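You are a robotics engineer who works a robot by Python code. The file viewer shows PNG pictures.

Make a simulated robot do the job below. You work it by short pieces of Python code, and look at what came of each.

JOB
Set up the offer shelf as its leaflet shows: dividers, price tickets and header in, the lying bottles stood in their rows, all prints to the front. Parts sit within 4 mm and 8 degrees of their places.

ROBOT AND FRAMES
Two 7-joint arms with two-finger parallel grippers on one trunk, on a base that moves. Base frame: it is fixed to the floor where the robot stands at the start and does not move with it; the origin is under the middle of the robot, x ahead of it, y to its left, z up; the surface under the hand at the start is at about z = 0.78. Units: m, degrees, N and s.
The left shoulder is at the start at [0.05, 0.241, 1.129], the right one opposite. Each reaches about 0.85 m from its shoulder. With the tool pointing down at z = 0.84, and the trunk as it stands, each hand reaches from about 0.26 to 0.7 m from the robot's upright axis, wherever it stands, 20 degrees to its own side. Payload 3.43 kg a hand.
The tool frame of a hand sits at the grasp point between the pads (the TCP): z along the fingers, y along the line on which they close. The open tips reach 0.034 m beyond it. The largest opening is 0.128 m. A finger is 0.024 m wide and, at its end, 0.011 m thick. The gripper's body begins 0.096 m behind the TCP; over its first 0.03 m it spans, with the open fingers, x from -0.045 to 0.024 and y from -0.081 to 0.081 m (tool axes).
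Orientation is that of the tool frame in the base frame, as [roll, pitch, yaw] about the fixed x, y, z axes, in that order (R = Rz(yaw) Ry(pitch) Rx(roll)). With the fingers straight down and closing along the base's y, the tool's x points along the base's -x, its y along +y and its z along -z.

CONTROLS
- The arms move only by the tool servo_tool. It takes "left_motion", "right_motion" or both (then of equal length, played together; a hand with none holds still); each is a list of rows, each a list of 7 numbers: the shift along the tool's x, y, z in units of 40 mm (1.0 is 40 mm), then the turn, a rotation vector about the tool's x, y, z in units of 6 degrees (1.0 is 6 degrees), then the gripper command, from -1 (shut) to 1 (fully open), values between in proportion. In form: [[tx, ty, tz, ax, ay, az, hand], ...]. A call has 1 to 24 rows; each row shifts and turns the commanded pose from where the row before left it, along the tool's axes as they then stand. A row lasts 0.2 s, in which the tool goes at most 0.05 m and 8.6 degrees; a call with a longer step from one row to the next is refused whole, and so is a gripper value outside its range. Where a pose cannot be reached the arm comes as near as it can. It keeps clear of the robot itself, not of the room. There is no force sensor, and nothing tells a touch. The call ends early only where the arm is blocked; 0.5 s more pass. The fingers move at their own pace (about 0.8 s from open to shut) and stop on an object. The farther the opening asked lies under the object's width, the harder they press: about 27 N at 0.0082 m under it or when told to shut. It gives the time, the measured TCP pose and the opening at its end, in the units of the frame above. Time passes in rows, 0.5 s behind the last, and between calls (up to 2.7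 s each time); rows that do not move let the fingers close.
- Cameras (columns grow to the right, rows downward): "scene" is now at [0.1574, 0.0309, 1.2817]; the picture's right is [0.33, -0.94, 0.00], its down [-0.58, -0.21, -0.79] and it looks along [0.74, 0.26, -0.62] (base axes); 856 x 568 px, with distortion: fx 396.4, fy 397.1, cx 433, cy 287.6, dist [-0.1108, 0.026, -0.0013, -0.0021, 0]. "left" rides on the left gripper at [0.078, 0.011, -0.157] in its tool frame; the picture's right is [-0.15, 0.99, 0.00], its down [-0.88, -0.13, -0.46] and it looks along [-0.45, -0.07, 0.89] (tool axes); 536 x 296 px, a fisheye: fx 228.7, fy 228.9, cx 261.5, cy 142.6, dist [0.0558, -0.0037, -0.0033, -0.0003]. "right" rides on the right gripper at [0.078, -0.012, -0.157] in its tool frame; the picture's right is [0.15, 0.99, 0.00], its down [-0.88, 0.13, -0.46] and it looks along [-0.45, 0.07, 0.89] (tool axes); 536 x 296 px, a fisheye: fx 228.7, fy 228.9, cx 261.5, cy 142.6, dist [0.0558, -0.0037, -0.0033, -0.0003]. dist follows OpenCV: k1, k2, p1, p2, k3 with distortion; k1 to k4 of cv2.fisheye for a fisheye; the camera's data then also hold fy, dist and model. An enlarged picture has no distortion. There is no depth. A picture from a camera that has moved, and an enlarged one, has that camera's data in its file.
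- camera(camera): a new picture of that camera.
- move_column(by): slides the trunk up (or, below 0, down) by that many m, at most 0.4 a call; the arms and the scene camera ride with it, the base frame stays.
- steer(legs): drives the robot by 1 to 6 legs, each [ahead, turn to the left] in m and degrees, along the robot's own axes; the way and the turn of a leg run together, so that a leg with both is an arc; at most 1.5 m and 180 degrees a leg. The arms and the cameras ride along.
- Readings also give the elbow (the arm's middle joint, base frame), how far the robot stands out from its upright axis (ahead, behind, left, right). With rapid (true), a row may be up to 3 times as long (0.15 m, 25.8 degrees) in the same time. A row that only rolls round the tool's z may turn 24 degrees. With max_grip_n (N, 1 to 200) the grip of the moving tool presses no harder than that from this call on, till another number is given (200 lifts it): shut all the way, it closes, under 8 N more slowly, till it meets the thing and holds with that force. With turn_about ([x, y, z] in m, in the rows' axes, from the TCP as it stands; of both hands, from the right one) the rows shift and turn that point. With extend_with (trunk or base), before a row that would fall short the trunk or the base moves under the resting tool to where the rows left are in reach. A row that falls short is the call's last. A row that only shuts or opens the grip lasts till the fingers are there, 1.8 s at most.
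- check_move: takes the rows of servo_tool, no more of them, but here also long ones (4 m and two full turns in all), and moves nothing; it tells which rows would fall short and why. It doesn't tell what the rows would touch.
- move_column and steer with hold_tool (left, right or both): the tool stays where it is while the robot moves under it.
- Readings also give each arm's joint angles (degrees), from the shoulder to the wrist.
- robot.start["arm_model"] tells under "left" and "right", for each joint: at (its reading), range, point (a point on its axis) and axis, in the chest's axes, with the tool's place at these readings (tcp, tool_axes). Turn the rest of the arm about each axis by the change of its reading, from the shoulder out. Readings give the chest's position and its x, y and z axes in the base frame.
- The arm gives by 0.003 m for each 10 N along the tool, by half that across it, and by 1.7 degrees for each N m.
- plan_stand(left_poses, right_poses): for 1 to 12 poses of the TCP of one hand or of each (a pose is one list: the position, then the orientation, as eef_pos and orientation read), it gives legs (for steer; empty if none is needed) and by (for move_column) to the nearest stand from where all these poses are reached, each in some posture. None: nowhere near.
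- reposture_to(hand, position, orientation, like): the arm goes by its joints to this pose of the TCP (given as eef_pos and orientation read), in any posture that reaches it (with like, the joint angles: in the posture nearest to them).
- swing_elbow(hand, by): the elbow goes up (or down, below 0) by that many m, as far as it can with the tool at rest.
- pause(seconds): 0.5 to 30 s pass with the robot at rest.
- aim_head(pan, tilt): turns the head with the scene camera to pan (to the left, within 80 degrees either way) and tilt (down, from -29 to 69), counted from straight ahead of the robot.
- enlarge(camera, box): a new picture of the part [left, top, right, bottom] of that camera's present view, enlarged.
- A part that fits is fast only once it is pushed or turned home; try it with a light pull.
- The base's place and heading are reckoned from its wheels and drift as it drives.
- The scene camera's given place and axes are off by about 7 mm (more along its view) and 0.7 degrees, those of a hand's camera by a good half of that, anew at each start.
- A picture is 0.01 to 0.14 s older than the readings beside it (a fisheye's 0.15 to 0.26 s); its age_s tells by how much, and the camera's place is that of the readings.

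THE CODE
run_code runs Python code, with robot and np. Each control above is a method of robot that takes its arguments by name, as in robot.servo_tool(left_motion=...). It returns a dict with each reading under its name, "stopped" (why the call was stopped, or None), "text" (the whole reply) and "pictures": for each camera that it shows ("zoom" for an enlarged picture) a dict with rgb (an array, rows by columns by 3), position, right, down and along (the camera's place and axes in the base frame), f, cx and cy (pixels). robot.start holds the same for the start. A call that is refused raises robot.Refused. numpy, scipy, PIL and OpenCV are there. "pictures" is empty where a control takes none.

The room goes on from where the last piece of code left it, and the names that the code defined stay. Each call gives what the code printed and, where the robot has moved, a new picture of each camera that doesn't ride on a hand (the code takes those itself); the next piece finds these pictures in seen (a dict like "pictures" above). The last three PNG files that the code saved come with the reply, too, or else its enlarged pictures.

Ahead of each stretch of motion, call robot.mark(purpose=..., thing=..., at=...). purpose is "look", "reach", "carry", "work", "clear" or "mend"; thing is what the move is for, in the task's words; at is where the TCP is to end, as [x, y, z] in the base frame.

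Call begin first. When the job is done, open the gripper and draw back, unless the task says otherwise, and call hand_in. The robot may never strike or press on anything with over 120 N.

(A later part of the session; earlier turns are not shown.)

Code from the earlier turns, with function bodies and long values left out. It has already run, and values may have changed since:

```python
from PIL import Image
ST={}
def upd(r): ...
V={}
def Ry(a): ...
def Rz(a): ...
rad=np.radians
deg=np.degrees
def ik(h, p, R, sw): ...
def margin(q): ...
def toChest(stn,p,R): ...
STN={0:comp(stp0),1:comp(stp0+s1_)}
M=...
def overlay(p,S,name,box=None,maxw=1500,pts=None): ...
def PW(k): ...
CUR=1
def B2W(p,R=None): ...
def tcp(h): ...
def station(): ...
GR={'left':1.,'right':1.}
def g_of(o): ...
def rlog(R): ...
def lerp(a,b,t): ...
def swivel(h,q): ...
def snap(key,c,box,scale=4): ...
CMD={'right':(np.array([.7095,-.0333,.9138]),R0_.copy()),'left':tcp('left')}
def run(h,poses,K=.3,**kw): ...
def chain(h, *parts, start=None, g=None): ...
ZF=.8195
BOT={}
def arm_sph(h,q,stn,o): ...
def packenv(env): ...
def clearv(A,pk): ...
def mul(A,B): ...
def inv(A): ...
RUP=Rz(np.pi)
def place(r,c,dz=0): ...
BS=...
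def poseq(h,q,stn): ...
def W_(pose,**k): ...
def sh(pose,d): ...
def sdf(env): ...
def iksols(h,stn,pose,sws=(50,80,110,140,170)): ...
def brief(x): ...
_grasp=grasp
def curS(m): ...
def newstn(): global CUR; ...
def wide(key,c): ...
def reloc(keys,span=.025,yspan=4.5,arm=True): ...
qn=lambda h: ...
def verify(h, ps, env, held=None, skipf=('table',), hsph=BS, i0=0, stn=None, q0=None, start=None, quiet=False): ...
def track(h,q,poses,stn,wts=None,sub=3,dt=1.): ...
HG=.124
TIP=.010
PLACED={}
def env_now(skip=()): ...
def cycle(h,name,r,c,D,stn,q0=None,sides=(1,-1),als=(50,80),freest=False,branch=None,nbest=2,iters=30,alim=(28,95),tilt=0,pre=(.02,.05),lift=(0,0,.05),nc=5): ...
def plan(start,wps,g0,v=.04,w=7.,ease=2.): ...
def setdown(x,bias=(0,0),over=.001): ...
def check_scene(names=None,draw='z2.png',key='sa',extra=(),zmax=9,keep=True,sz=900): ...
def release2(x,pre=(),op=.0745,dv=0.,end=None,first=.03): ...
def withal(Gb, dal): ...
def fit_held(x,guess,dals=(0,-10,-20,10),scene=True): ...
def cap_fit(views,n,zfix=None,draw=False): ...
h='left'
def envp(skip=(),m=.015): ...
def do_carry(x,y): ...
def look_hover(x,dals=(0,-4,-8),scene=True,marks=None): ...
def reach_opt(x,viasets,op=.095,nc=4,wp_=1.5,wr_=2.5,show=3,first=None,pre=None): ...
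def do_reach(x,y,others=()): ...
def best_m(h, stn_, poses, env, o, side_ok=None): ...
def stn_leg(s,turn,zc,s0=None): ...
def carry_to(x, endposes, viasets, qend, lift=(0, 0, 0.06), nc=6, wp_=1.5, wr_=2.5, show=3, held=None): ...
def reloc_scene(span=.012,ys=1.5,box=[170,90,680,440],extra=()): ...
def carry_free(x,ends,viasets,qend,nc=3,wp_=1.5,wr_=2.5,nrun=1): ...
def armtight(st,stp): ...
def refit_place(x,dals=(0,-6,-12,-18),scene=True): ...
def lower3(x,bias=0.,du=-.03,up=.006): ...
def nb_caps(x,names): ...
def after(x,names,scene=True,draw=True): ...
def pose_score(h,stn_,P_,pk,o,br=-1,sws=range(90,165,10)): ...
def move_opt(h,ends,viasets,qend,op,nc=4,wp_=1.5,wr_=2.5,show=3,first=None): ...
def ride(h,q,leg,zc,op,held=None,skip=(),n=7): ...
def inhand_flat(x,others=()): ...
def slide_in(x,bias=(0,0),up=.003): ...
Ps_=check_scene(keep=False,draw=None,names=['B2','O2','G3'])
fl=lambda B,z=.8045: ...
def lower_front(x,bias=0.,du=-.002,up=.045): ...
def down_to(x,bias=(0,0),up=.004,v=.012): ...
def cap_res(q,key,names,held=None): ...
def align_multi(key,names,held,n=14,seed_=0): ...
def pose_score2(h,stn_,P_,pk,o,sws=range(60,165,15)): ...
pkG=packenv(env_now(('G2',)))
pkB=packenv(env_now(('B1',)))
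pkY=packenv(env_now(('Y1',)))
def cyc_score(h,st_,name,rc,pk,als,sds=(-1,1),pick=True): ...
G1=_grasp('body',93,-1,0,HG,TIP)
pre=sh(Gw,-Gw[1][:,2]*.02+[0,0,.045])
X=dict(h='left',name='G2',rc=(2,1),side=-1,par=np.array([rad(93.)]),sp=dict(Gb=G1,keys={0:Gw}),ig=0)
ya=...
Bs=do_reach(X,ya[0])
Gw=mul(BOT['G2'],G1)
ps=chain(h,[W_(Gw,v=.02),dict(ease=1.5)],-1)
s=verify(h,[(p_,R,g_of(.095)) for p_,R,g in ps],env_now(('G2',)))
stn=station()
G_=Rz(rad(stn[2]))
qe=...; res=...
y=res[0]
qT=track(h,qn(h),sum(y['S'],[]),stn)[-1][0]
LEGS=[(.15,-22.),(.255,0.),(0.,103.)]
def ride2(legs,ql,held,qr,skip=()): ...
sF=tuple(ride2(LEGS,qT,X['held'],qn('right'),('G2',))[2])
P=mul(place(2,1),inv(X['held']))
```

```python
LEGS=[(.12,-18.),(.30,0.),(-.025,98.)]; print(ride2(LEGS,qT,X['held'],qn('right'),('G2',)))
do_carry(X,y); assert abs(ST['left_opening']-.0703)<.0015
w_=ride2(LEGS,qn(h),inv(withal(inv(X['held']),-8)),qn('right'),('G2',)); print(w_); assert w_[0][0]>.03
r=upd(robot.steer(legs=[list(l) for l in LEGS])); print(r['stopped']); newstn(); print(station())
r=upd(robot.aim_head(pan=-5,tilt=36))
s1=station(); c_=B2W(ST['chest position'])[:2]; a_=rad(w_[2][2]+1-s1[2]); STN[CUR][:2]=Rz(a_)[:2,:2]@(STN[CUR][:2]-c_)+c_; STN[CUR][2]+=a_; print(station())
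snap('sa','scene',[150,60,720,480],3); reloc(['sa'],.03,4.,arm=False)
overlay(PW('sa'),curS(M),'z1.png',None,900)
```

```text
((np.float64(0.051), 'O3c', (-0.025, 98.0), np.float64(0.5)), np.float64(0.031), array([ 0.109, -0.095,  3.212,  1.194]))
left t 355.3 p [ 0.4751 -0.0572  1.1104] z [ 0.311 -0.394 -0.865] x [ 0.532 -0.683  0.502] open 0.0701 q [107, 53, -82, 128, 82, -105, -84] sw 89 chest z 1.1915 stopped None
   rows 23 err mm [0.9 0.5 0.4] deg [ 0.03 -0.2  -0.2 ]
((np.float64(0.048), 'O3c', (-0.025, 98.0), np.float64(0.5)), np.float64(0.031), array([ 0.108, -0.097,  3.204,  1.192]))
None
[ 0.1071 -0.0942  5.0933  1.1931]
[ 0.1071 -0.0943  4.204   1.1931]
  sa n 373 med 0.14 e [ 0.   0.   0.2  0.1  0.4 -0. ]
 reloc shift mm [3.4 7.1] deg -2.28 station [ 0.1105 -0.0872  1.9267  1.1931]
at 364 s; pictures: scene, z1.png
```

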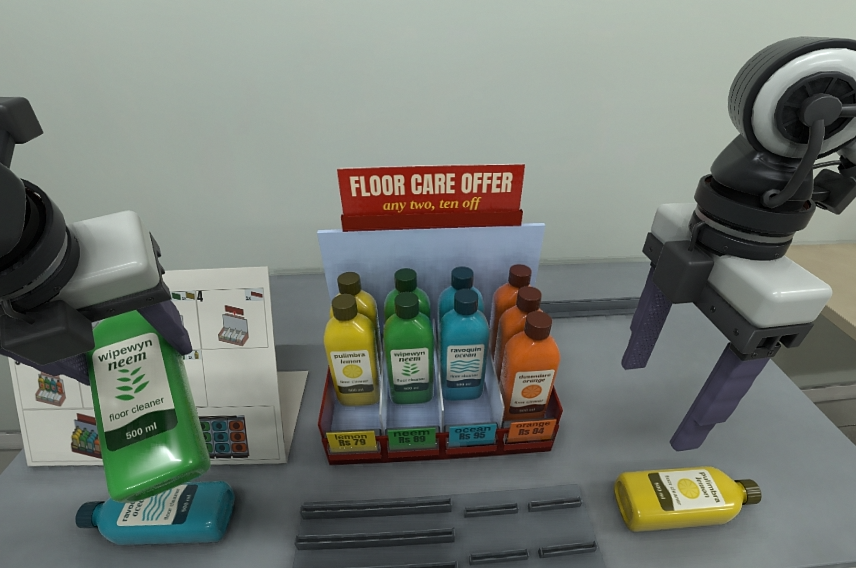

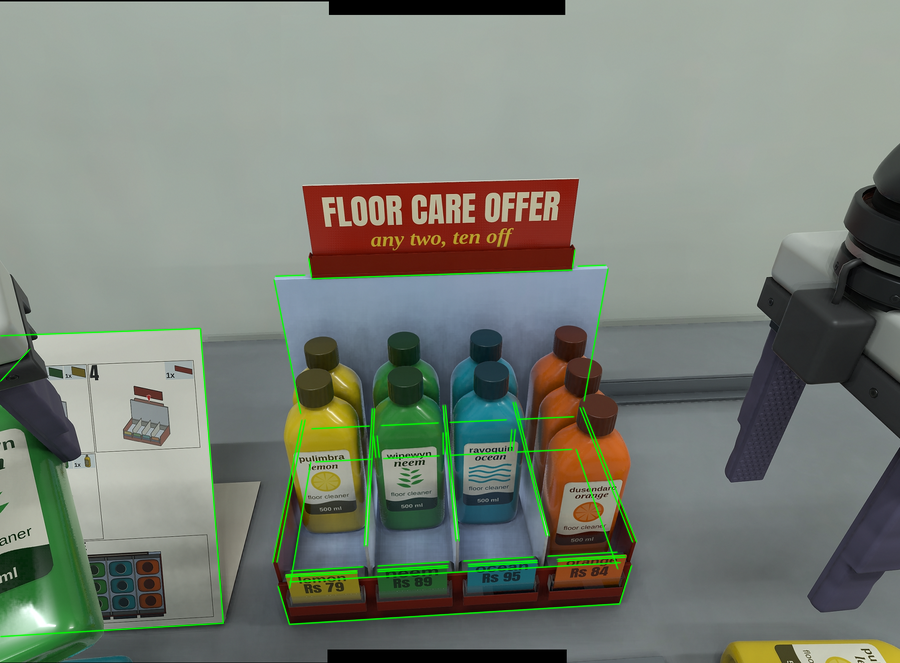

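```python
PsF=check_scene(keep=False,draw=None)
for n in PLACED: print('  cap',n,cap_fit([PsF[:2]],n,ZF-.0007)[0],'two sides',cap_fit([PsF[:2],Ps_[:2]],n)[0] if n!='O3' else '')
B=fit_held(X,inv(X['held']),(0,-5,-10),scene=True); stn=station(); CMD[h]=tcp(h)
P=mul(place(2,1),inv(X['held'])); ends=[sh(P,(-.02,0,.10)),sh(P,(-.002,0,.045)),P]
for qe in ([50,14,-88,115,-42,-92,-98.],):
    ya=carry_free(X,ends,[[(.56,.05,1.09)]],np.array(qe),nc=3)
for sw in range(40,170,15): print(sw,[(q.round().astype(int).tolist(),round(margin(q))) for q in ik(h,*toChest(stn,*ends[0]),sw) if margin(q)>0])
```

```text
sa shift mm [0.  0.2 0.3] deg [-0.01  0.03 -0.01] n 225 med 0.11
   G1 off mm [-1.1  1.1  0.3] yaw 0.9 (112, 0.44)]
   B3 off mm [-2.   1.5  0.3] yaw 0.1 (108, 0.34)]
   Y2 off mm [-4.7 -0.4  0.4] yaw 1.1 (101, 0.37)]
   O1 off mm [-1.  -1.7  0.2] yaw -0.2 (82, 0.27)]
   Y3 off mm [-2.3  0.2  0.2] yaw 0.7 (191, 0.37)]
   B2 off mm [-1.5  3.3  0.1] yaw -0.2 (189, 0.46)]
   G3 off mm [-3.8  0.1  0.2] yaw 1.2 (205, 0.38)]
   O2 off mm [-2.3 -0.4  0.3] yaw -0.6 (90, 0.34)]
   O3 off mm [-0.1  1.4 -0. ] yaw 0.6 (166, 0.36)]
  cap G1 [ 0.7  1.2 -0.7] two sides [ 0.2  1.2 -0.5]
  cap B3 [-0.3  1.3 -0.7] two sides [-0.4  1.3 -0.7]
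  cap Y2 [-2.8  0.  -0.7] two sides [-3.5 -0.1 -0.3]
  cap O1 [ 0.5 -2.2 -0.7] two sides [ 0.4 -2.2 -0.7]
  cap Y3 [-1.   0.4 -0.7] two sides [-1.5  0.3 -0.3]
  cap B2 [-0.4  3.2 -0.7] two sides [-1.   3.3 -0.4]
  cap G3 [-2.4  0.2 -0.7] two sides [-3.2  0.1 -0.2]
  cap O2 [-0.7 -0.9 -0.7] two sides [-1.2 -0.8 -0.5]
  cap O3 [ 0.7  1.2 -0.7] two sides 
[(107, 0.51), (90, 1.28)] alpha 93.4 roll 0.1 side -0.0 tip [-0.0103  0.0003  0.1258] lowest 1.0155 axis [0.8  0.4  0.45] bottom [0.4413 0.1243 1.0352]
 plan 2.29 {'clr': (0.017, 3, 26), 'slf': 0.056, 'lim': 9, 'q4': 99, 'key': 0.11, 'nul': 6} [13] [60, 11, -111, 99, -36, -98, -72] [[0.58, 0.14, 1.1], [0.63, 0.09, 1.08], [0.61, 0.01, 1.06], [0.61, -0.08, 1.04]]
 check 13 rows {'h:G3': (0.022, 10), 'h:div0': (0.025, 11), 'h:Y3': (0.025, 10), 'h:div1': (0.028, 12), 'h:G3c': (0.028, 10), 'h:Y3c': (0.03, 10)} {'err': 0.0, 'lim': 7.971, 'q4': 115.5, 'slf': 0.056} end q [72, 12, -108, 115, -26, -107, -80]
 check 8 rows {'h:G3': (0.003, 6), 'h:front': (0.004, 6), 'h:div0': (0.004, 3), 'h:div1': (0.004, 3), 'h:G3c': (0.013, 6), 'h:B2': (0.017, 7)} {'err': 0.0, 'lim': 8.991, 'q4': 99.244, 'slf': 0.056} end q [53, 13, -103, 99, -42, -94, -78]
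40 [([33, 12, -73, 115, -53, -81, -110], 29), ([33, 12, -73, 115, 127, 81, 70], 29)]
55 [([46, 15, -84, 115, -46, -91, -102], 24), ([46, 15, -84, 115, 134, 91, 78], 24)]
70 [([58, 15, -95, 115, -37, -100, -92], 15), ([58, 15, -95, 115, 143, 100, 88], 15)]
85 [([71, 12, -107, 115, -27, -107, -81], 8), ([71, 12, -107, 115, 153, 107, 99], 8)]
100 [([83, 8, -117, 115, -15, -111, -68], 4)]
115 [([93, 1, -126, 115, -2, -113, -55], 2)]
130 [([103, -7, -134, 115, 11, -112, -41], 3)]
145 [([112, -16, -141, 115, 23, -108, -28], 6), ([112, -16, -141, 115, -157, 108, 152], 6)]
160 []
at 364 s; pictures: z1.png
```

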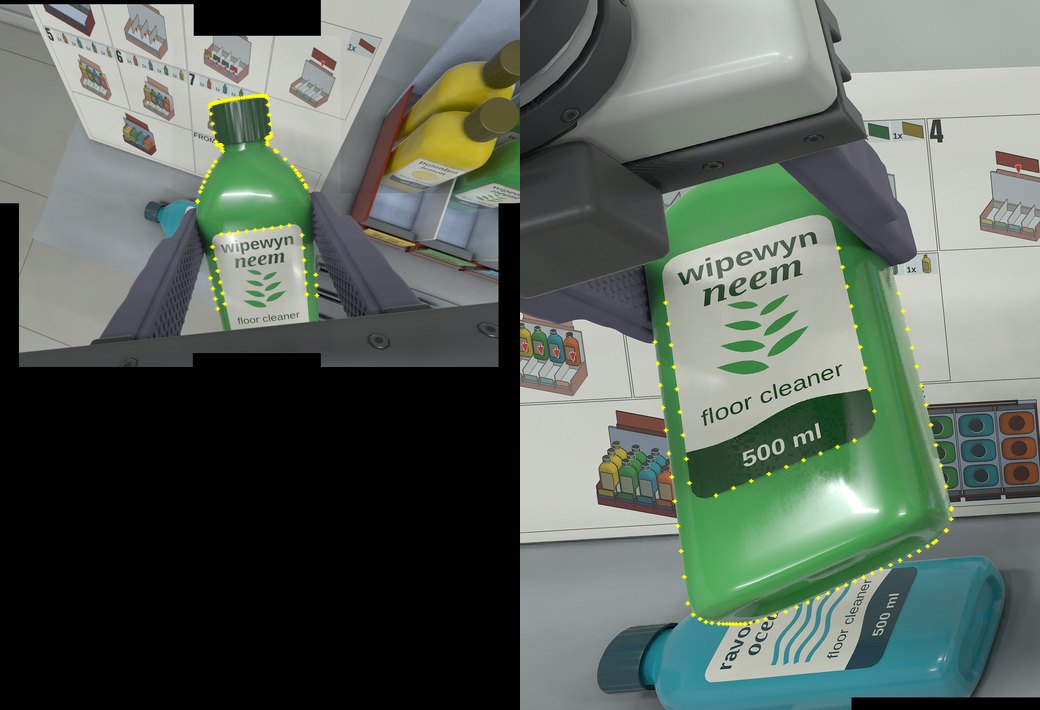

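```python
BOT['B2']=sh(place(1,2),(-.0006,.0031,0))
do_carry(X,ya[0]); look_hover(X,(0,-2))
```

```text
left t 367.8 p [ 0.609  -0.076   1.0413] z [0.998 0.002 0.058] x [-0.058 -0.     0.998] open 0.0701 q [72, 12, -107, 115, -26, -107, -81] sw 86 chest z 1.193 stopped None
   rows 13 err mm [-0.4 -0.3 -2. ] deg [-0.04  0.12  0.24]
   ha shift mm [1.  0.1 0.2] deg [-0.06  0.08 -0.12] n 75 med 0.25
   caps: shift mm [0.4 0.6 0.8] deg [-0.07  0.21 -0.12] [('B3', 13, np.float64(0.07)), ('O1', 42, np.float64(0.06)), ('B2', 15, np.float64(0.09)), ('O2', 42, np.float64(0.06)), ('O3', 44, np.float64(0.16))] edges 0.14
   sa shift mm [-0.2 -0.3 -0.4] deg [-0.   -0.04  0.05] n 84 med 0.07
[(119, 0.69), (142, 0.87)] alpha 92.5 tip [-0.0089  0.0004  0.1255] bottom minus place mm [-16.4   0.1  99. ] turn [-0.14 -0.53  0.32]
at 368 s; pictures: scene, z1.png
```

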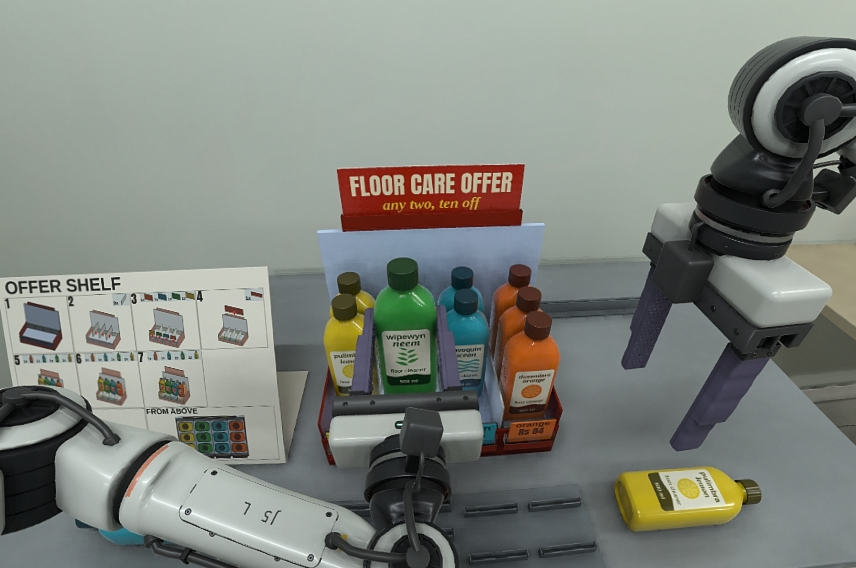

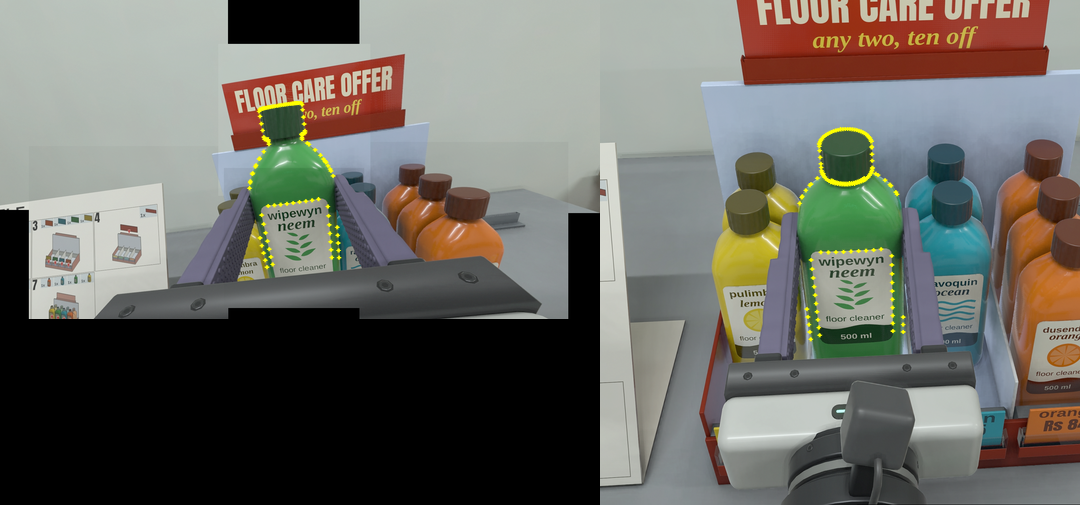

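```python
heldk=inv(_grasp('body',93.3,-1,0,.1252,.0097)); X['held']=heldk; Gk=inv(heldk); print(Gk[0]+Gk[1][:,2]*.034, ((mul(X['tool'],heldk)[0]-place(2,1)[0])*1e3).round(1))
lower_front(X,0.,du=-.0015)
def look_known(x,held,marks=None):
    look_hover(x,(0,),marks=marks); Bk=mul(x['tool'],held); Bt=mul(tcp(x['h']),held); P=place(*x['rc'])
    print('  known grip, seen tool',((Bk[0]-P[0])*1e3).round(1),deg(rlog(Bk[1]@RUP.T)).round(2),'| read tool',((Bt[0]-P[0])*1e3).round(1)); x['Bfree']=x['B']; x['B']=Bk; x['held']=held
look_known(X,heldk)
wide('hb','right'); Image.fromarray(V['hb']['rgb']).resize((700,700*V['hb']['rgb'].shape[0]//V['hb']['rgb'].shape[1])).save('z2.png')
```

```text
[-0.0097  0.      0.1258] [-19.   -0.2  98.9]
 check 6 rows {'h:div0': (0.004, 4), 'h:div1': (0.004, 4), 'h:G3': (0.005, 5), 'h:G3c': (0.013, 5), 'h:B2': (0.018, 5), 'h:front': (0.02, 5)} {'err': 0.0, 'lim': 8.999, 'q4': 106.36, 'slf': 0.057} end q [59, 14, -102, 106, -37, -97, -82]
left t 369.2 p [ 0.6273 -0.0759  0.9898] z [ 0.998 -0.003  0.064] x [-0.064 -0.008  0.998] open 0.0701 q [67, 12, -110, 106, -30, -102, -75] sw 86 chest z 1.1931 stopped None
   rows 6 err mm [ 0.1 -0.4  1.5] deg [ 0.46 -0.37 -0.14]
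   ha shift mm [1.3 0.4 2.5] deg [-0.13 -0.02 -0.05] n 73 med 0.24
   caps: shift mm [ 0.1 -0.1  0.5] deg [-0.08 -0.06 -0.  ] [('B3', 41, np.float64(0.06)), ('Y2', 40, np.float64(0.08)), ('O1', 40, np.float64(0.16)), ('Y3', 44, np.float64(0.08)), ('B2', 43, np.float64(0.14)), ('O2', 41, np.float64(0.07)), ('O3', 44, np.float64(0.14))] edges 0.23
   sa shift mm [-0.1  0.1 -0.3] deg [-0.   -0.03  0.02] n 106 med 0.05
[(110, 0.85), (153, 0.54)] alpha 92.6 tip [-0.0131  0.0004  0.1256] bottom minus place mm [-0.9  0.8 49.7] turn [ 0.23 -1.17 -0.32]
  known grip, seen tool [ 0.9  0.5 49.7] [ 0.26 -0.45 -0.2 ] | read tool [-0.6  0.6 46.7]
at 369 s; pictures: scene, z1.png, z2.png
```

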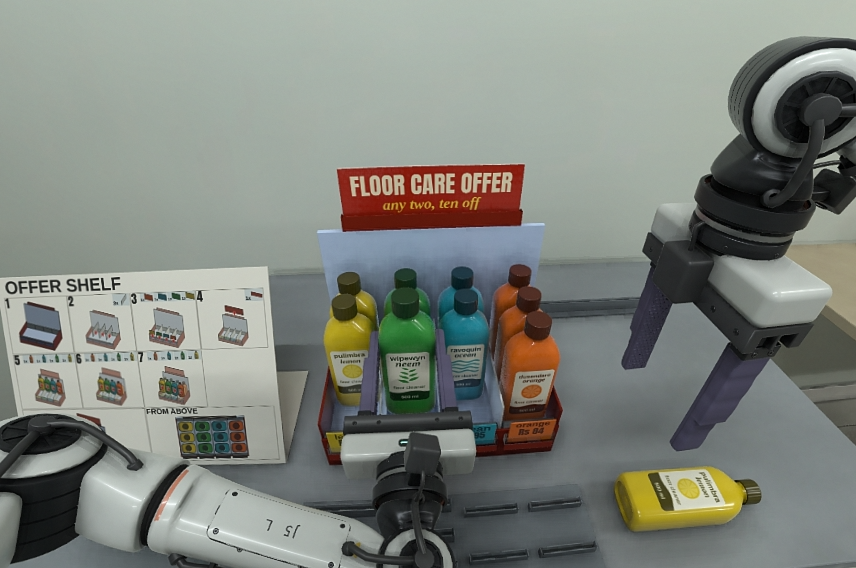

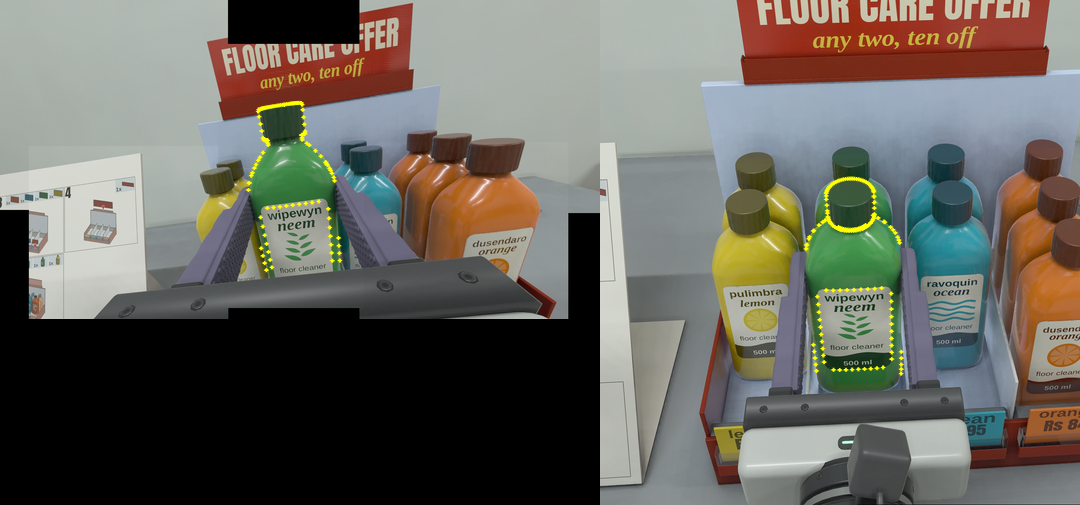

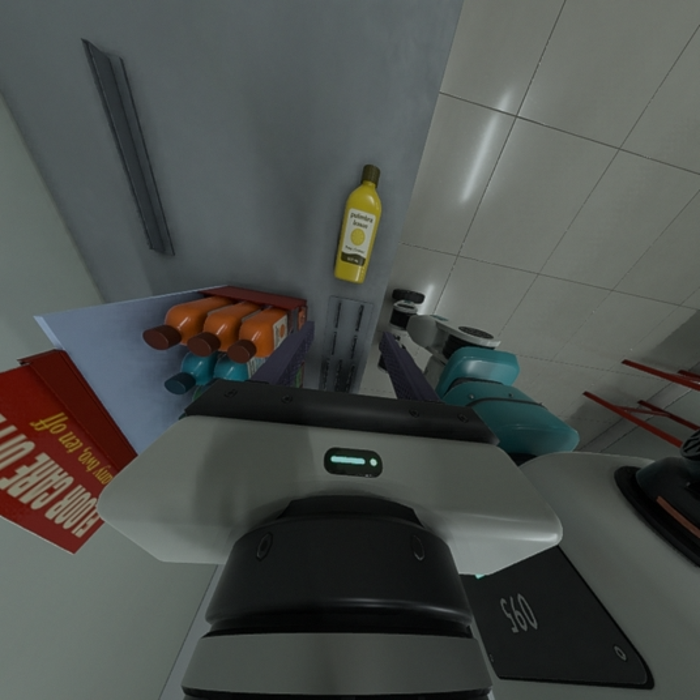

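```python
X['B']=(place(2,1)[0]+[.0003,.0006,.049],RUP); down_to(X,(-.0003,0),up=.004); look_known(X,heldk)
```

```text
down by [ -0.6  -0.6 -45. ]
 check 6 rows {'h:G3': (0.003, 0), 'h:front': (0.004, 5), 'h:div0': (0.004, 0), 'h:div1': (0.004, 5), 'h:G3c': (0.012, 0), 'h:B2': (0.017, 5)} {'err': 0.0, 'lim': 13.616, 'q4': 100.173, 'slf': 0.074} end q [57, 12, -106, 100, -39, -96, -76]
left t 370.8 p [ 0.6253 -0.076   0.9451] z [ 0.998 -0.001  0.062] x [-0.062 -0.008  0.998] open 0.0701 q [63, 10, -114, 100, -33, -100, -70] sw 86 chest z 1.1923 stopped None
   rows 6 err mm [-1.3  0.1  1.8] deg [ 0.46 -0.27 -0.04]
   ha shift mm [1.6 0.5 1.6] deg [-0.23 -0.02 -0.08] n 68 med 0.18
   caps: shift mm [0.4 0.7 0. ] deg [ 0.04 -0.04 -0.14] [('B3', 17, np.float64(0.11)), ('Y2', 20, np.float64(0.2)), ('O1', 30, np.float64(0.03)), ('Y3', 41, np.float64(0.19)), ('B2', 41, np.float64(0.07)), ('O2', 35, np.float64(0.07)), ('O3', 40, np.float64(0.11))] edges 0.14
   sa shift mm [ 0.  0. -0.] deg [-0.   -0.    0.02] n 153 med 0.13
[(119, 0.57), (146, 0.66)] alpha 93.0 tip [-0.0112 -0.0001  0.1257] bottom minus place mm [-1.5  0.8  3.5] turn [ 0.2  -0.66 -0.16]
  known grip, seen tool [-0.7  1.1  3.5] [ 0.28 -0.33 -0.27] | read tool [-2.8  0.4  1.9]
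at 371 s; pictures: scene, z1.png
```

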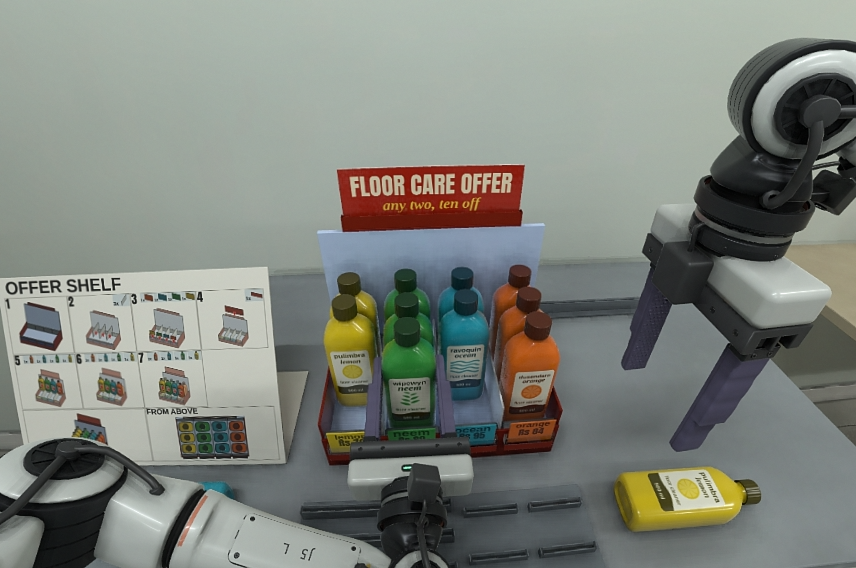

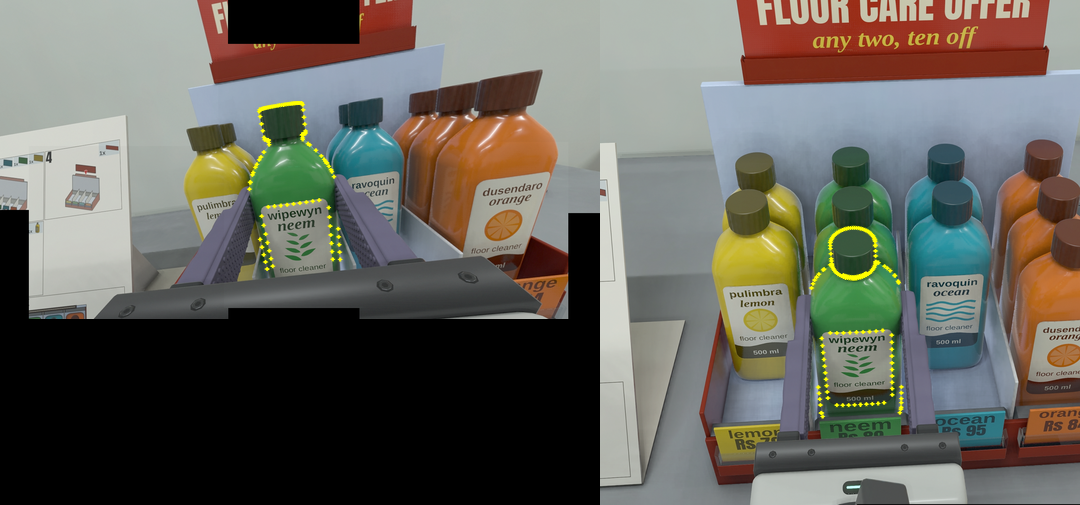

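```python
X['B']=(place(2,1)[0]+[-.0011,.0009,.0035],RUP); end=sh(CMD[h],(-.044,0,.035))
verify(h,plan(CMD[h],[W_(end)],g_of(.085)),env_now(('G2',)))
release2(X,setdown(X,bias=(-.0002,.0002),over=.0006),op=.085,end=end)
vs=after(X,['G2','G3'],draw=True)
for n in ('G2','G3'): BOT[n]=(BOT[n][0],RUP)
stn=station(); D=sdf(envp(('B1',))); GR_rel=GR[h]
o=cycle(h,'B1',2,2,D,stn,qn(h),sides=(-1,1),als=(55,70),alim=(48,80),branch=-1,nbest=2,nc=4)
for x in o[:3]: brief(x); print(np.array([poseq(h,q,stn)[0] for q in x['Q']]).round(2).tolist(),[round(swivel(h,q)) for q in x['Q']])
```

```text
check 3 rows {'f:Y3': (0.026, 0), 'f:B2': (0.026, 0), 'f:G3': (0.026, 0), 'f:div0': (0.039, 0), 'f:div1': (0.039, 0), 'f:B2c': (0.041, 0)} {'err': 0.0, 'lim': 9.204, 'q4': 100.67, 'slf': 0.03} end q [59, 12, -109, 111, -38, -106, -80]
  set down by mm [ 0.9 -0.7 -3.5]
left t 371.4 p [ 0.6279 -0.0765  0.9413] z [ 0.998 -0.003  0.066] x [-0.066 -0.005  0.998] open 0.0701 q [63, 10, -114, 99, -33, -100, -70] sw 86 chest z 1.1925 stopped None
   rows 2 err mm [0.4 0.3 2.1] deg [ 0.31 -0.49 -0.15]
left t 373.7 p [ 0.5824 -0.0748  0.9792] z [0.998 0.001 0.064] x [-0.064 -0.006  0.998] open 0.0853 q [59, 12, -108, 111, -39, -106, -81] sw 76 chest z 1.1921 stopped None
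   rows 7 err mm [-0.2  1.3  0.9] deg [ 0.33 -0.39  0.05]
   ha shift mm [ 1.3 -1.   0.2] deg [-0.19  0.04 -0.15] n 73 med 0.12
   caps: shift mm [0.2 0.5 0. ] deg [ 0.   -0.04 -0.09] [('G1', 34, np.float64(0.12)), ('B3', 38, np.float64(0.14)), ('Y2', 36, np.float64(0.16)), ('O1', 35, np.float64(0.23)), ('Y3', 43, np.float64(0.11)), ('B2', 44, np.float64(0.15)), ('O2', 40, np.float64(0.12)), ('O3', 43, np.float64(0.09))] edges 0.16
   sa shift mm [0.  0.4 0.2] deg [-0.02  0.02 -0.02] n 186 med 0.15
   G2 off mm [ 1.3 -0.7 -0.7] yaw -0.0 (148, 0.47), (186, 0.55)]
   G3 off mm [-2.8  0.2 -0.5] yaw 0.6 (58, 0.17), (105, 0.49)]
   cap G2 [ 1.6 -0.7 -0.7] [44, 42]
   cap G3 [-2.4  0.2 -0.7] [37, 42]
   B1 3.11 side -1 al 55 [] {'clr': (0.013, 12, 27), 'slf': 0.035, 'lim': 10, 'q4': 75, 'key': 0.08, 'nul': 2} [61, 71, -85, 75, 124, -69, -101] [94, -5, -111, 96, 37, -84, -67]
[[0.58, -0.08, 0.98], [0.57, -0.04, 1.07], [0.61, 0.05, 1.01], [0.59, 0.14, 0.97], [0.56, 0.23, 0.93], [0.53, 0.33, 0.89], [0.53, 0.32, 0.82], [0.53, 0.32, 0.87], [0.54, 0.22, 0.91], [0.55, 0.12, 0.95], [0.55, 0.03, 0.99], [0.55, -0.07, 1.02], [0.55, -0.16, 1.06], [0.59, -0.16, 1.05], [0.63, -0.16, 1.03], [0.63, -0.16, 0.96], [0.59, -0.16, 1.02]] [76, 86, 85, 88, 90, 97, 102, 98, 90, 87, 89, 97, 107, 108, 108, 108, 107]
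   B1 3.15 side -1 al 55 [] {'clr': (0.013, 12, 27), 'slf': 0.036, 'lim': 10, 'q4': 75, 'key': 0.08, 'nul': 2} [63, 71, -87, 75, 125, -68, -101] [94, -6, -112, 96, 37, -83, -67]
[[0.58, -0.08, 0.98], [0.56, -0.01, 1.04], [0.6, 0.07, 0.99], [0.58, 0.15, 0.96], [0.55, 0.24, 0.92], [0.53, 0.33, 0.89], [0.53, 0.32, 0.82], [0.53, 0.32, 0.87], [0.54, 0.22, 0.91], [0.55, 0.13, 0.95], [0.55, 0.03, 0.99], [0.55, -0.06, 1.02], [0.55, -0.16, 1.06], [0.59, -0.16, 1.05], [0.63, -0.16, 1.03], [0.63, -0.16, 0.96], [0.59, -0.16, 1.02]] [76, 93, 88, 89, 91, 98, 103, 99, 91, 88, 91, 98, 108, 109, 109, 109, 108]
   B1 4.75 side 1 al 54 [] {'clr': (0.013, 12, 27), 'slf': 0.037, 'lim': 10, 'q4': 74, 'key': 0.09, 'nul': 3} [56, 71, -78, 74, 123, -71, 79] [93, -5, -110, 96, 37, -84, 111]
[[0.58, -0.08, 0.98], [0.55, 0.03, 0.99], [0.59, 0.15, 0.95], [0.56, 0.23, 0.92], [0.54, 0.28, 0.91], [0.53, 0.33, 0.89], [0.53, 0.32, 0.82], [0.53, 0.32, 0.87], [0.55, 0.21, 0.91], [0.56, 0.11, 0.95], [0.55, 0.02, 1.0], [0.55, -0.07, 1.03], [0.55, -0.16, 1.06], [0.59, -0.16, 1.05], [0.63, -0.16, 1.03], [0.63, -0.16, 0.96], [0.59, -0.16, 1.02]] [76, 96, 93, 90, 88, 95, 100, 97, 87, 83, 85, 93, 105, 106, 106, 106, 105]
at 374 s; pictures: scene, z1.png
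```

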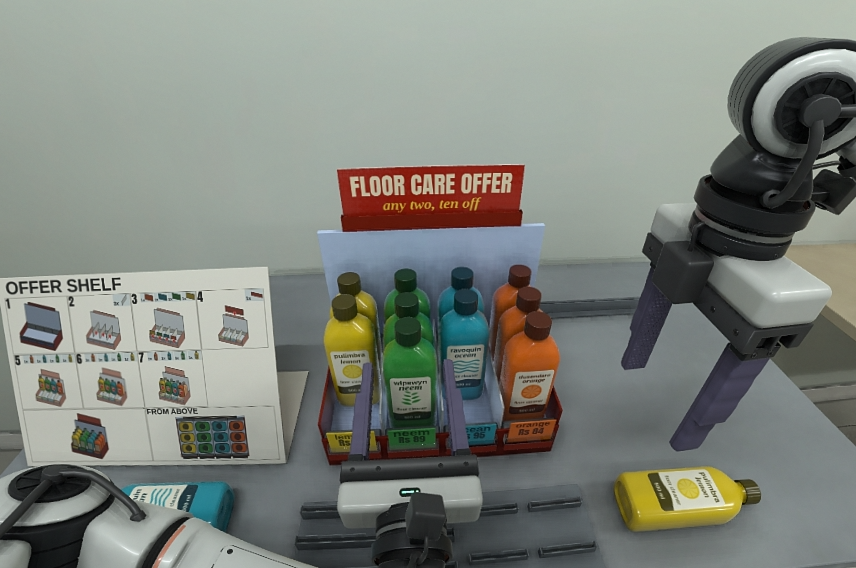

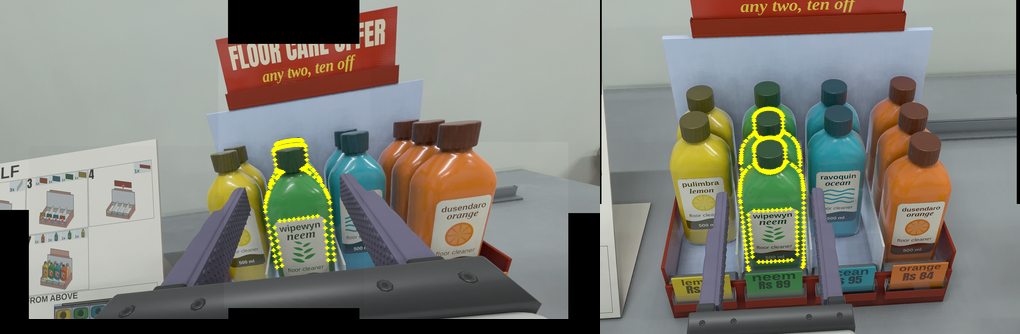

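```python
def armgap(h,ps,op=.09,held=None,q0=None,qo=None):
    oth='right' if h=='left' else 'left'; stn=station(); Ao=arm_sph(oth,qn(oth) if qo is None else qo,stn,ST[oth+'_opening'])[0]; w=9
    for q,e in track(h,qn(h) if q0 is None else q0,ps,stn,sub=2):
        A=arm_sph(h,q,stn,op)[0]
        if held is not None: t_,Rb=mul(poseq(h,q,stn),held); A=np.vstack([A,np.c_[t_+BS[:,:3]@Rb.T,BS[:,3]]])
        w=min(w,(np.linalg.norm(A[:,None,:3]-Ao[None,:,:3],axis=-1)-A[:,None,3]-Ao[None,:,3]).min())
    return round(w,3)
X=o[0]; ra=reach_opt(X,[[(.56,0,1.0),(.55,.2,.95)]],nc=3); print(armgap(h,sum(ra[0]['S'],[])))
oy=cycle('right','Y1',2,0,sdf(envp(('Y1',))),stn,qn('right'),sides=(-1,),als=(55,),alim=(50,70),branch=1,nbest=2,nc=4)
for x in oy[:2]: brief(x); print(np.array([poseq('right',q,stn)[0] for q in x['Q']]).round(2).tolist(),[round(swivel('right',q)) for q in x['Q']])
```

```text
plan 6.55 {'clr': (0.009, 0, 20), 'slf': 0.03, 'lim': 10, 'q4': 75, 'key': 0.06, 'nul': 1} [21] [[0.54, -0.02, 0.93], [0.55, 0.09, 0.94], [0.55, 0.21, 0.93], [0.53, 0.33, 0.89]]
 check 21 rows {'f:G2': (0.015, 2), 'f:G2c': (0.027, 2), 'f:B1': (0.029, 18), 'f:div0': (0.037, 8), 'f:tick': (0.037, 5), 'f:sideL': (0.043, 7)} {'err': 0.0, 'lim': 9.509, 'q4': 79.174, 'slf': 0.027} end q [30, 67, -27, 79, 104, -91, -90]
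 check 5 rows {'f:leaf': (0.027, 4), 'f:leaffoot': (0.027, 4), 'leaf': (0.058, 4), 'table': (0.103, 4), 'leaffoot': (0.104, 4), 'f:rackD': (0.211, 4)} {'err': 0.0, 'lim': 29.449, 'q4': 75.241, 'slf': 0.299} end q [33, 66, -43, 75, 108, -80, -96]
0.144
   Y1 1.77 side -1 al 51 [] {'clr': (0.015, 12, 27), 'slf': 0.039, 'lim': 16, 'q4': 81, 'key': 0.1, 'nul': 6} [78, 81, -112, 81, -41, 63, 70] [99, -7, -114, 93, -133, 80, 115]
[[0.5, -0.32, 1.07], [0.51, -0.34, 1.03], [0.53, -0.38, 0.99], [0.53, -0.42, 0.95], [0.52, -0.46, 0.92], [0.5, -0.51, 0.89], [0.5, -0.5, 0.82], [0.5, -0.5, 0.87], [0.52, -0.41, 0.92], [0.54, -0.32, 0.95], [0.55, -0.22, 0.98], [0.55, -0.11, 1.02], [0.55, 0.0, 1.06], [0.59, 0.01, 1.05], [0.63, 0.01, 1.03], [0.63, 0.01, 0.96], [0.59, 0.01, 1.02]] [96, 93, 94, 96, 101, 107, 116, 108, 97, 95, 100, 107, 115, 115, 114, 114, 114]
   Y1 3.66 side -1 al 55 [] {'clr': (0.015, 12, 27), 'slf': 0.044, 'lim': 11, 'q4': 84, 'key': 0.21, 'nul': 5} [81, 82, -113, 84, -47, 61, 76] [96, -6, -113, 94, 41, -84, -65]
[[0.5, -0.32, 1.07], [0.51, -0.35, 1.04], [0.52, -0.38, 0.99], [0.52, -0.42, 0.96], [0.52, -0.46, 0.92], [0.5, -0.51, 0.89], [0.5, -0.5, 0.82], [0.5, -0.5, 0.87], [0.65, -0.49, 0.96], [0.68, -0.41, 1.08], [0.65, -0.27, 1.13], [0.63, -0.11, 1.12], [0.55, 0.0, 1.06], [0.59, 0.01, 1.05], [0.63, 0.01, 1.03], [0.63, 0.01, 0.96], [0.59, 0.01, 1.02]] [96, 93, 93, 96, 100, 105, 114, 107, 103, 96, 92, 89, 111, 111, 111, 111, 110]
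at 374 s; pictures: none, as the robot has not moved
```

```python
import inspect
np.set_printoptions(precision=4,suppress=True,linewidth=160)
def shw(X):
    for k,v in X.items():
        if isinstance(v,tuple) and len(v)==2 and isinstance(v[0],np.ndarray): print(' ',k,v[0],'z',v[1][:,2],'y',v[1][:,1])
        elif isinstance(v,dict): print(' ',k,list(v.keys()))
        else: print(' ',k,str(v)[:200])
shw(X); print('--'); shw(oy[0]); print(type(ra[0]),len(ra[0])); print(BOT['B1'],BOT['Y1']); print(PLACED); print(h, station(), CMD['left'][0], CMD['right'][0], GR)
from PIL import Image
p=robot.camera(camera='scene')['pictures']['scene']; Image.fromarray(p['rgb']).save('z1.png')
```

```text
cost 3.11
  Q [[  58.9      12.3    -108.5     110.9     -39.     -105.6     -81.2   ]
 [  67.7327   29.4634 -110.7118  126.949   -51.1467  -91.9769  -62.9278]
 [  68.2586   45.2301  -97.9897  134.1808  -15.3249  -
  par [0.9599]
  info ['clr', 'slf', 'lim', 'q4', 'key', 'nul']
  sp ['stn', 'keys', 'held', 'pres', 'Gb']
  T <Traj object at 0x7fe28ccaa150>
  side -1
  ig 6
  ie 12
  h left
  name B1
  rc (2, 2)
  tilt 0
--
  cost 1.77
  Q [[ 117.9      56.5     -99.9     117.2     -70.2      95.6     150.1   ]
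 [ 110.8665   63.2955 -101.4158  110.3416  -68.9361   90.8269  136.4486]
 [ 104.0379   69.2783 -102.7695  103.0827  -66.0128   
  par [0.891]
  info ['clr', 'slf', 'lim', 'q4', 'key', 'nul']
  sp ['stn', 'keys', 'held', 'pres', 'Gb']
  T <Traj object at 0x7fe28ccaa990>
  side -1
  ig 6
  ie 12
  h right
  name Y1
  rc (2, 0)
  tilt 0
<class 'dict'> 12
(array([0.529 , 0.1819, 0.8037]), array([[ 0.0004,  0.9997, -0.0258],
       [-0.003 ,  0.0258,  0.9997],
       [ 1.    , -0.0003,  0.003 ]])) (array([ 0.5058, -0.36  ,  0.8032]), array([[ 0.0052, -0.9985, -0.0544],
       [ 0.0048,  0.0544, -0.9985],
       [ 1.    ,  0.0049,  0.0051]]))
{'G1': (0, 1), 'B3': (0, 2), 'Y2': (0, 0), 'O1': (0, 3), 'Y3': (1, 0), 'B2': (1, 2), 'G3': (1, 1), 'O2': (1, 3), 'O3': (2, 3), 'G2': (2, 1)}
left [ 0.1094 -0.088   1.9267  1.1921] [ 0.5826 -0.0757  0.9786] [ 0.4972 -0.3168  1.0736] {'left': 0.328125, 'right': 0.328125}
at 374 s; pictures: z1.png
```

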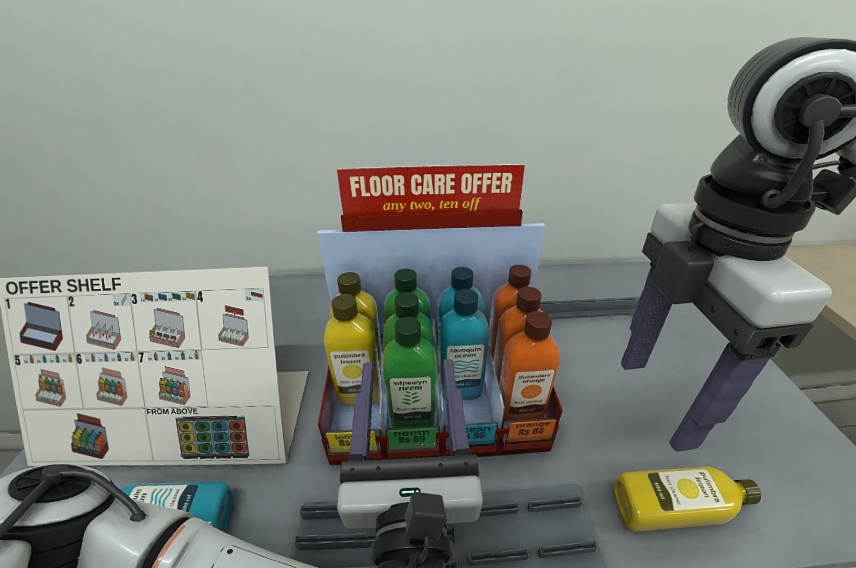

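```python
for i,(p,R,g) in enumerate(sum(ra[0]['S'],[])): print(i,p.round(3),R[:,2].round(2),R[:,1].round(2),round(g,2))
verify(h,sum(ra[0]['S'],[]),env_now(),i0=0)
print([ (k,v[0].round(3)) for k,v in X['sp']['keys'].items()])
```

```text
0 [ 0.582 -0.073  0.976] [1.   0.   0.03] [ 0.   -1.    0.01] 0.48
1 [ 0.58  -0.064  0.967] [ 1.    0.   -0.06] [ 0.01 -1.    0.06] 0.48
2 [ 0.576 -0.052  0.955] [ 0.98  0.   -0.19] [ 0.02 -0.99  0.12] 0.48
3 [ 0.57  -0.041  0.946] [ 0.95 -0.01 -0.3 ] [ 0.04 -0.98  0.18] 0.48
4 [ 0.56  -0.032  0.939] [ 0.91 -0.04 -0.41] [ 0.07 -0.97  0.25] 0.48
5 [ 0.549 -0.022  0.934] [ 0.86 -0.08 -0.5 ] [ 0.1  -0.94  0.31] 0.48
6 [ 0.544 -0.005  0.93 ] [ 0.8  -0.09 -0.59] [ 0.16 -0.92  0.37] 0.48
7 [0.548 0.021 0.925] [ 0.73 -0.08 -0.67] [ 0.26 -0.88  0.39] 0.48
8 [0.552 0.047 0.925] [ 0.67 -0.08 -0.74] [ 0.36 -0.84  0.41] 0.48
9 [0.552 0.071 0.931] [ 0.6  -0.09 -0.79] [ 0.45 -0.78  0.44] 0.48
10 [0.552 0.094 0.935] [ 0.53 -0.11 -0.84] [ 0.55 -0.71  0.45] 0.48
11 [0.551 0.12  0.931] [ 0.45 -0.13 -0.88] [ 0.64 -0.64  0.42] 0.48
12 [0.551 0.147 0.923] [ 0.36 -0.15 -0.92] [ 0.72 -0.57  0.38] 0.48
13 [0.551 0.172 0.921] [ 0.29 -0.19 -0.94] [ 0.8  -0.49  0.35] 0.48
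14 [0.551 0.196 0.924] [ 0.24 -0.25 -0.94] [ 0.86 -0.4   0.32] 0.48
15 [0.548 0.222 0.92 ] [ 0.17 -0.31 -0.94] [ 0.91 -0.31  0.27] 0.48
16 [0.543 0.248 0.909] [ 0.11 -0.36 -0.93] [ 0.95 -0.23  0.2 ] 0.48
17 [0.537 0.276 0.9  ] [ 0.05 -0.42 -0.9 ] [ 0.98 -0.15  0.12] 0.48
18 [0.531 0.304 0.894] [ 0.02 -0.5  -0.87] [ 1.   -0.06  0.06] 0.48
19 [0.527 0.324 0.891] [ 0.02 -0.55 -0.83] [1.   0.   0.02] 0.48
20 [0.525 0.331 0.89 ] [ 0.01 -0.57 -0.82] [ 1.    0.03 -0.  ] 0.48
 check 21 rows {'f:G2': (0.015, 1), 'f:G2c': (0.027, 2), 'f:B1': (0.029, 18), 'f:div0': (0.037, 8), 'f:tick': (0.037, 5), 'f:sideL': (0.043, 7)} {'err': 0.0, 'lim': 9.509, 'q4': 79.174, 'slf': 0.027} end q [30, 67, -27, 79, 104, -91, -90]
[(5, array([0.525, 0.331, 0.89 ])), (6, array([0.525, 0.32 , 0.824])), (7, array([0.525, 0.32 , 0.874])), (12, array([ 0.548, -0.16 ,  1.062])), (13, array([ 0.593, -0.16 ,  1.049])), (14, array([ 0.633, -0.16 ,  1.027])), (15, array([ 0.633, -0.16 ,  0.957])), (16, array([ 0.593, -0.16 ,  1.017]))]
at 374 s; pictures: none, as the robot has not moved
```

```python
h='left'
Bs=do_reach(X,ra[0])
print(Bs)
```

```text
left t 378.4 p [0.5244 0.3302 0.892 ] z [ 0.024 -0.567 -0.823] x [-0.019  0.823 -0.568] open 0.0949 q [36, 71, -38, 80, 110, -85, -90] sw 81 chest z 1.1919 stopped None
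   rows 21 err mm [-0.7 -0.8  1.8] deg [ 0.24 -0.51  0.21]
 bottle bottom [0.5279 0.1815 0.8053] cap [0.5234 0.3704 0.8065] axis [-0.024  1.     0.006] label [-0.002 -0.006  1.   ] [(204, 0.49)]
  seen minus known mm [-0.8 -0.4  2. ] yaw [ 0.19 -0.14 -0.12]
(array([0.5279, 0.1815, 0.8053]), array([[-0.002 ,  0.9997, -0.0237],
       [-0.0062,  0.0237,  0.9997],
       [ 1.    ,  0.0022,  0.0062]]))
at 378 s; pictures: scene, z1.png
```

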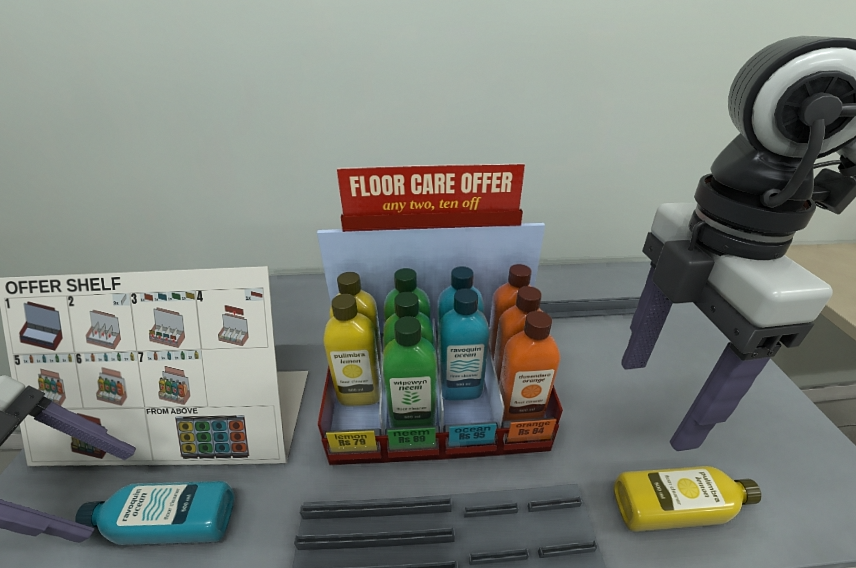

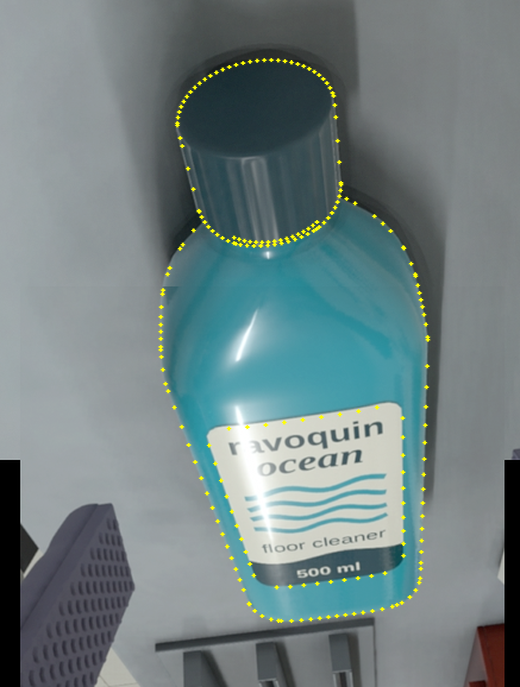

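```python
BOT['B1']=fl(Bs); Gw=mul(BOT['B1'],X['sp']['Gb']); CMD[h]=lerp(CMD[h],tcp(h),.4)
ps=chain(h,[W_(Gw,v=.02),dict(ease=1.5)],-1)
s=verify(h,[(p,R,g_of(.095)) for p,R,g in ps],env_now(('B1',))); print(s,Gw[0],BOT['B1'][0])
assert s>.004
run(h,ps); inhand_flat(X)
```

```text
check 6 rows {'f:leaffoot': (0.027, 4), 'f:leaf': (0.028, 4), 'leaf': (0.059, 4), 'table': (0.103, 4), 'leaffoot': (0.104, 4), 'f:rackD': (0.211, 5)} {'err': 0.0, 'lim': 29.251, 'q4': 75.191, 'slf': 0.298} end q [32, 66, -41, 75, 107, -80, -95]
0.027 [0.5246 0.3192 0.8242] [0.5279 0.1815 0.8045]
left t 381.0 p [0.524  0.3173 0.8264] z [ 0.011 -0.575 -0.818] x [-0.018  0.818 -0.575] open 0.0703 q [32, 66, -40, 76, 107, -81, -95] sw 82 chest z 1.1919 stopped None
   rows 6 err mm [-0.6 -1.9  2.2] deg [-0.1   0.08 -0.18]
  alpha 54.5 tip [-0.0075  0.      0.1166] opening 0.0703
at 381 s; pictures: scene, z1.png
```

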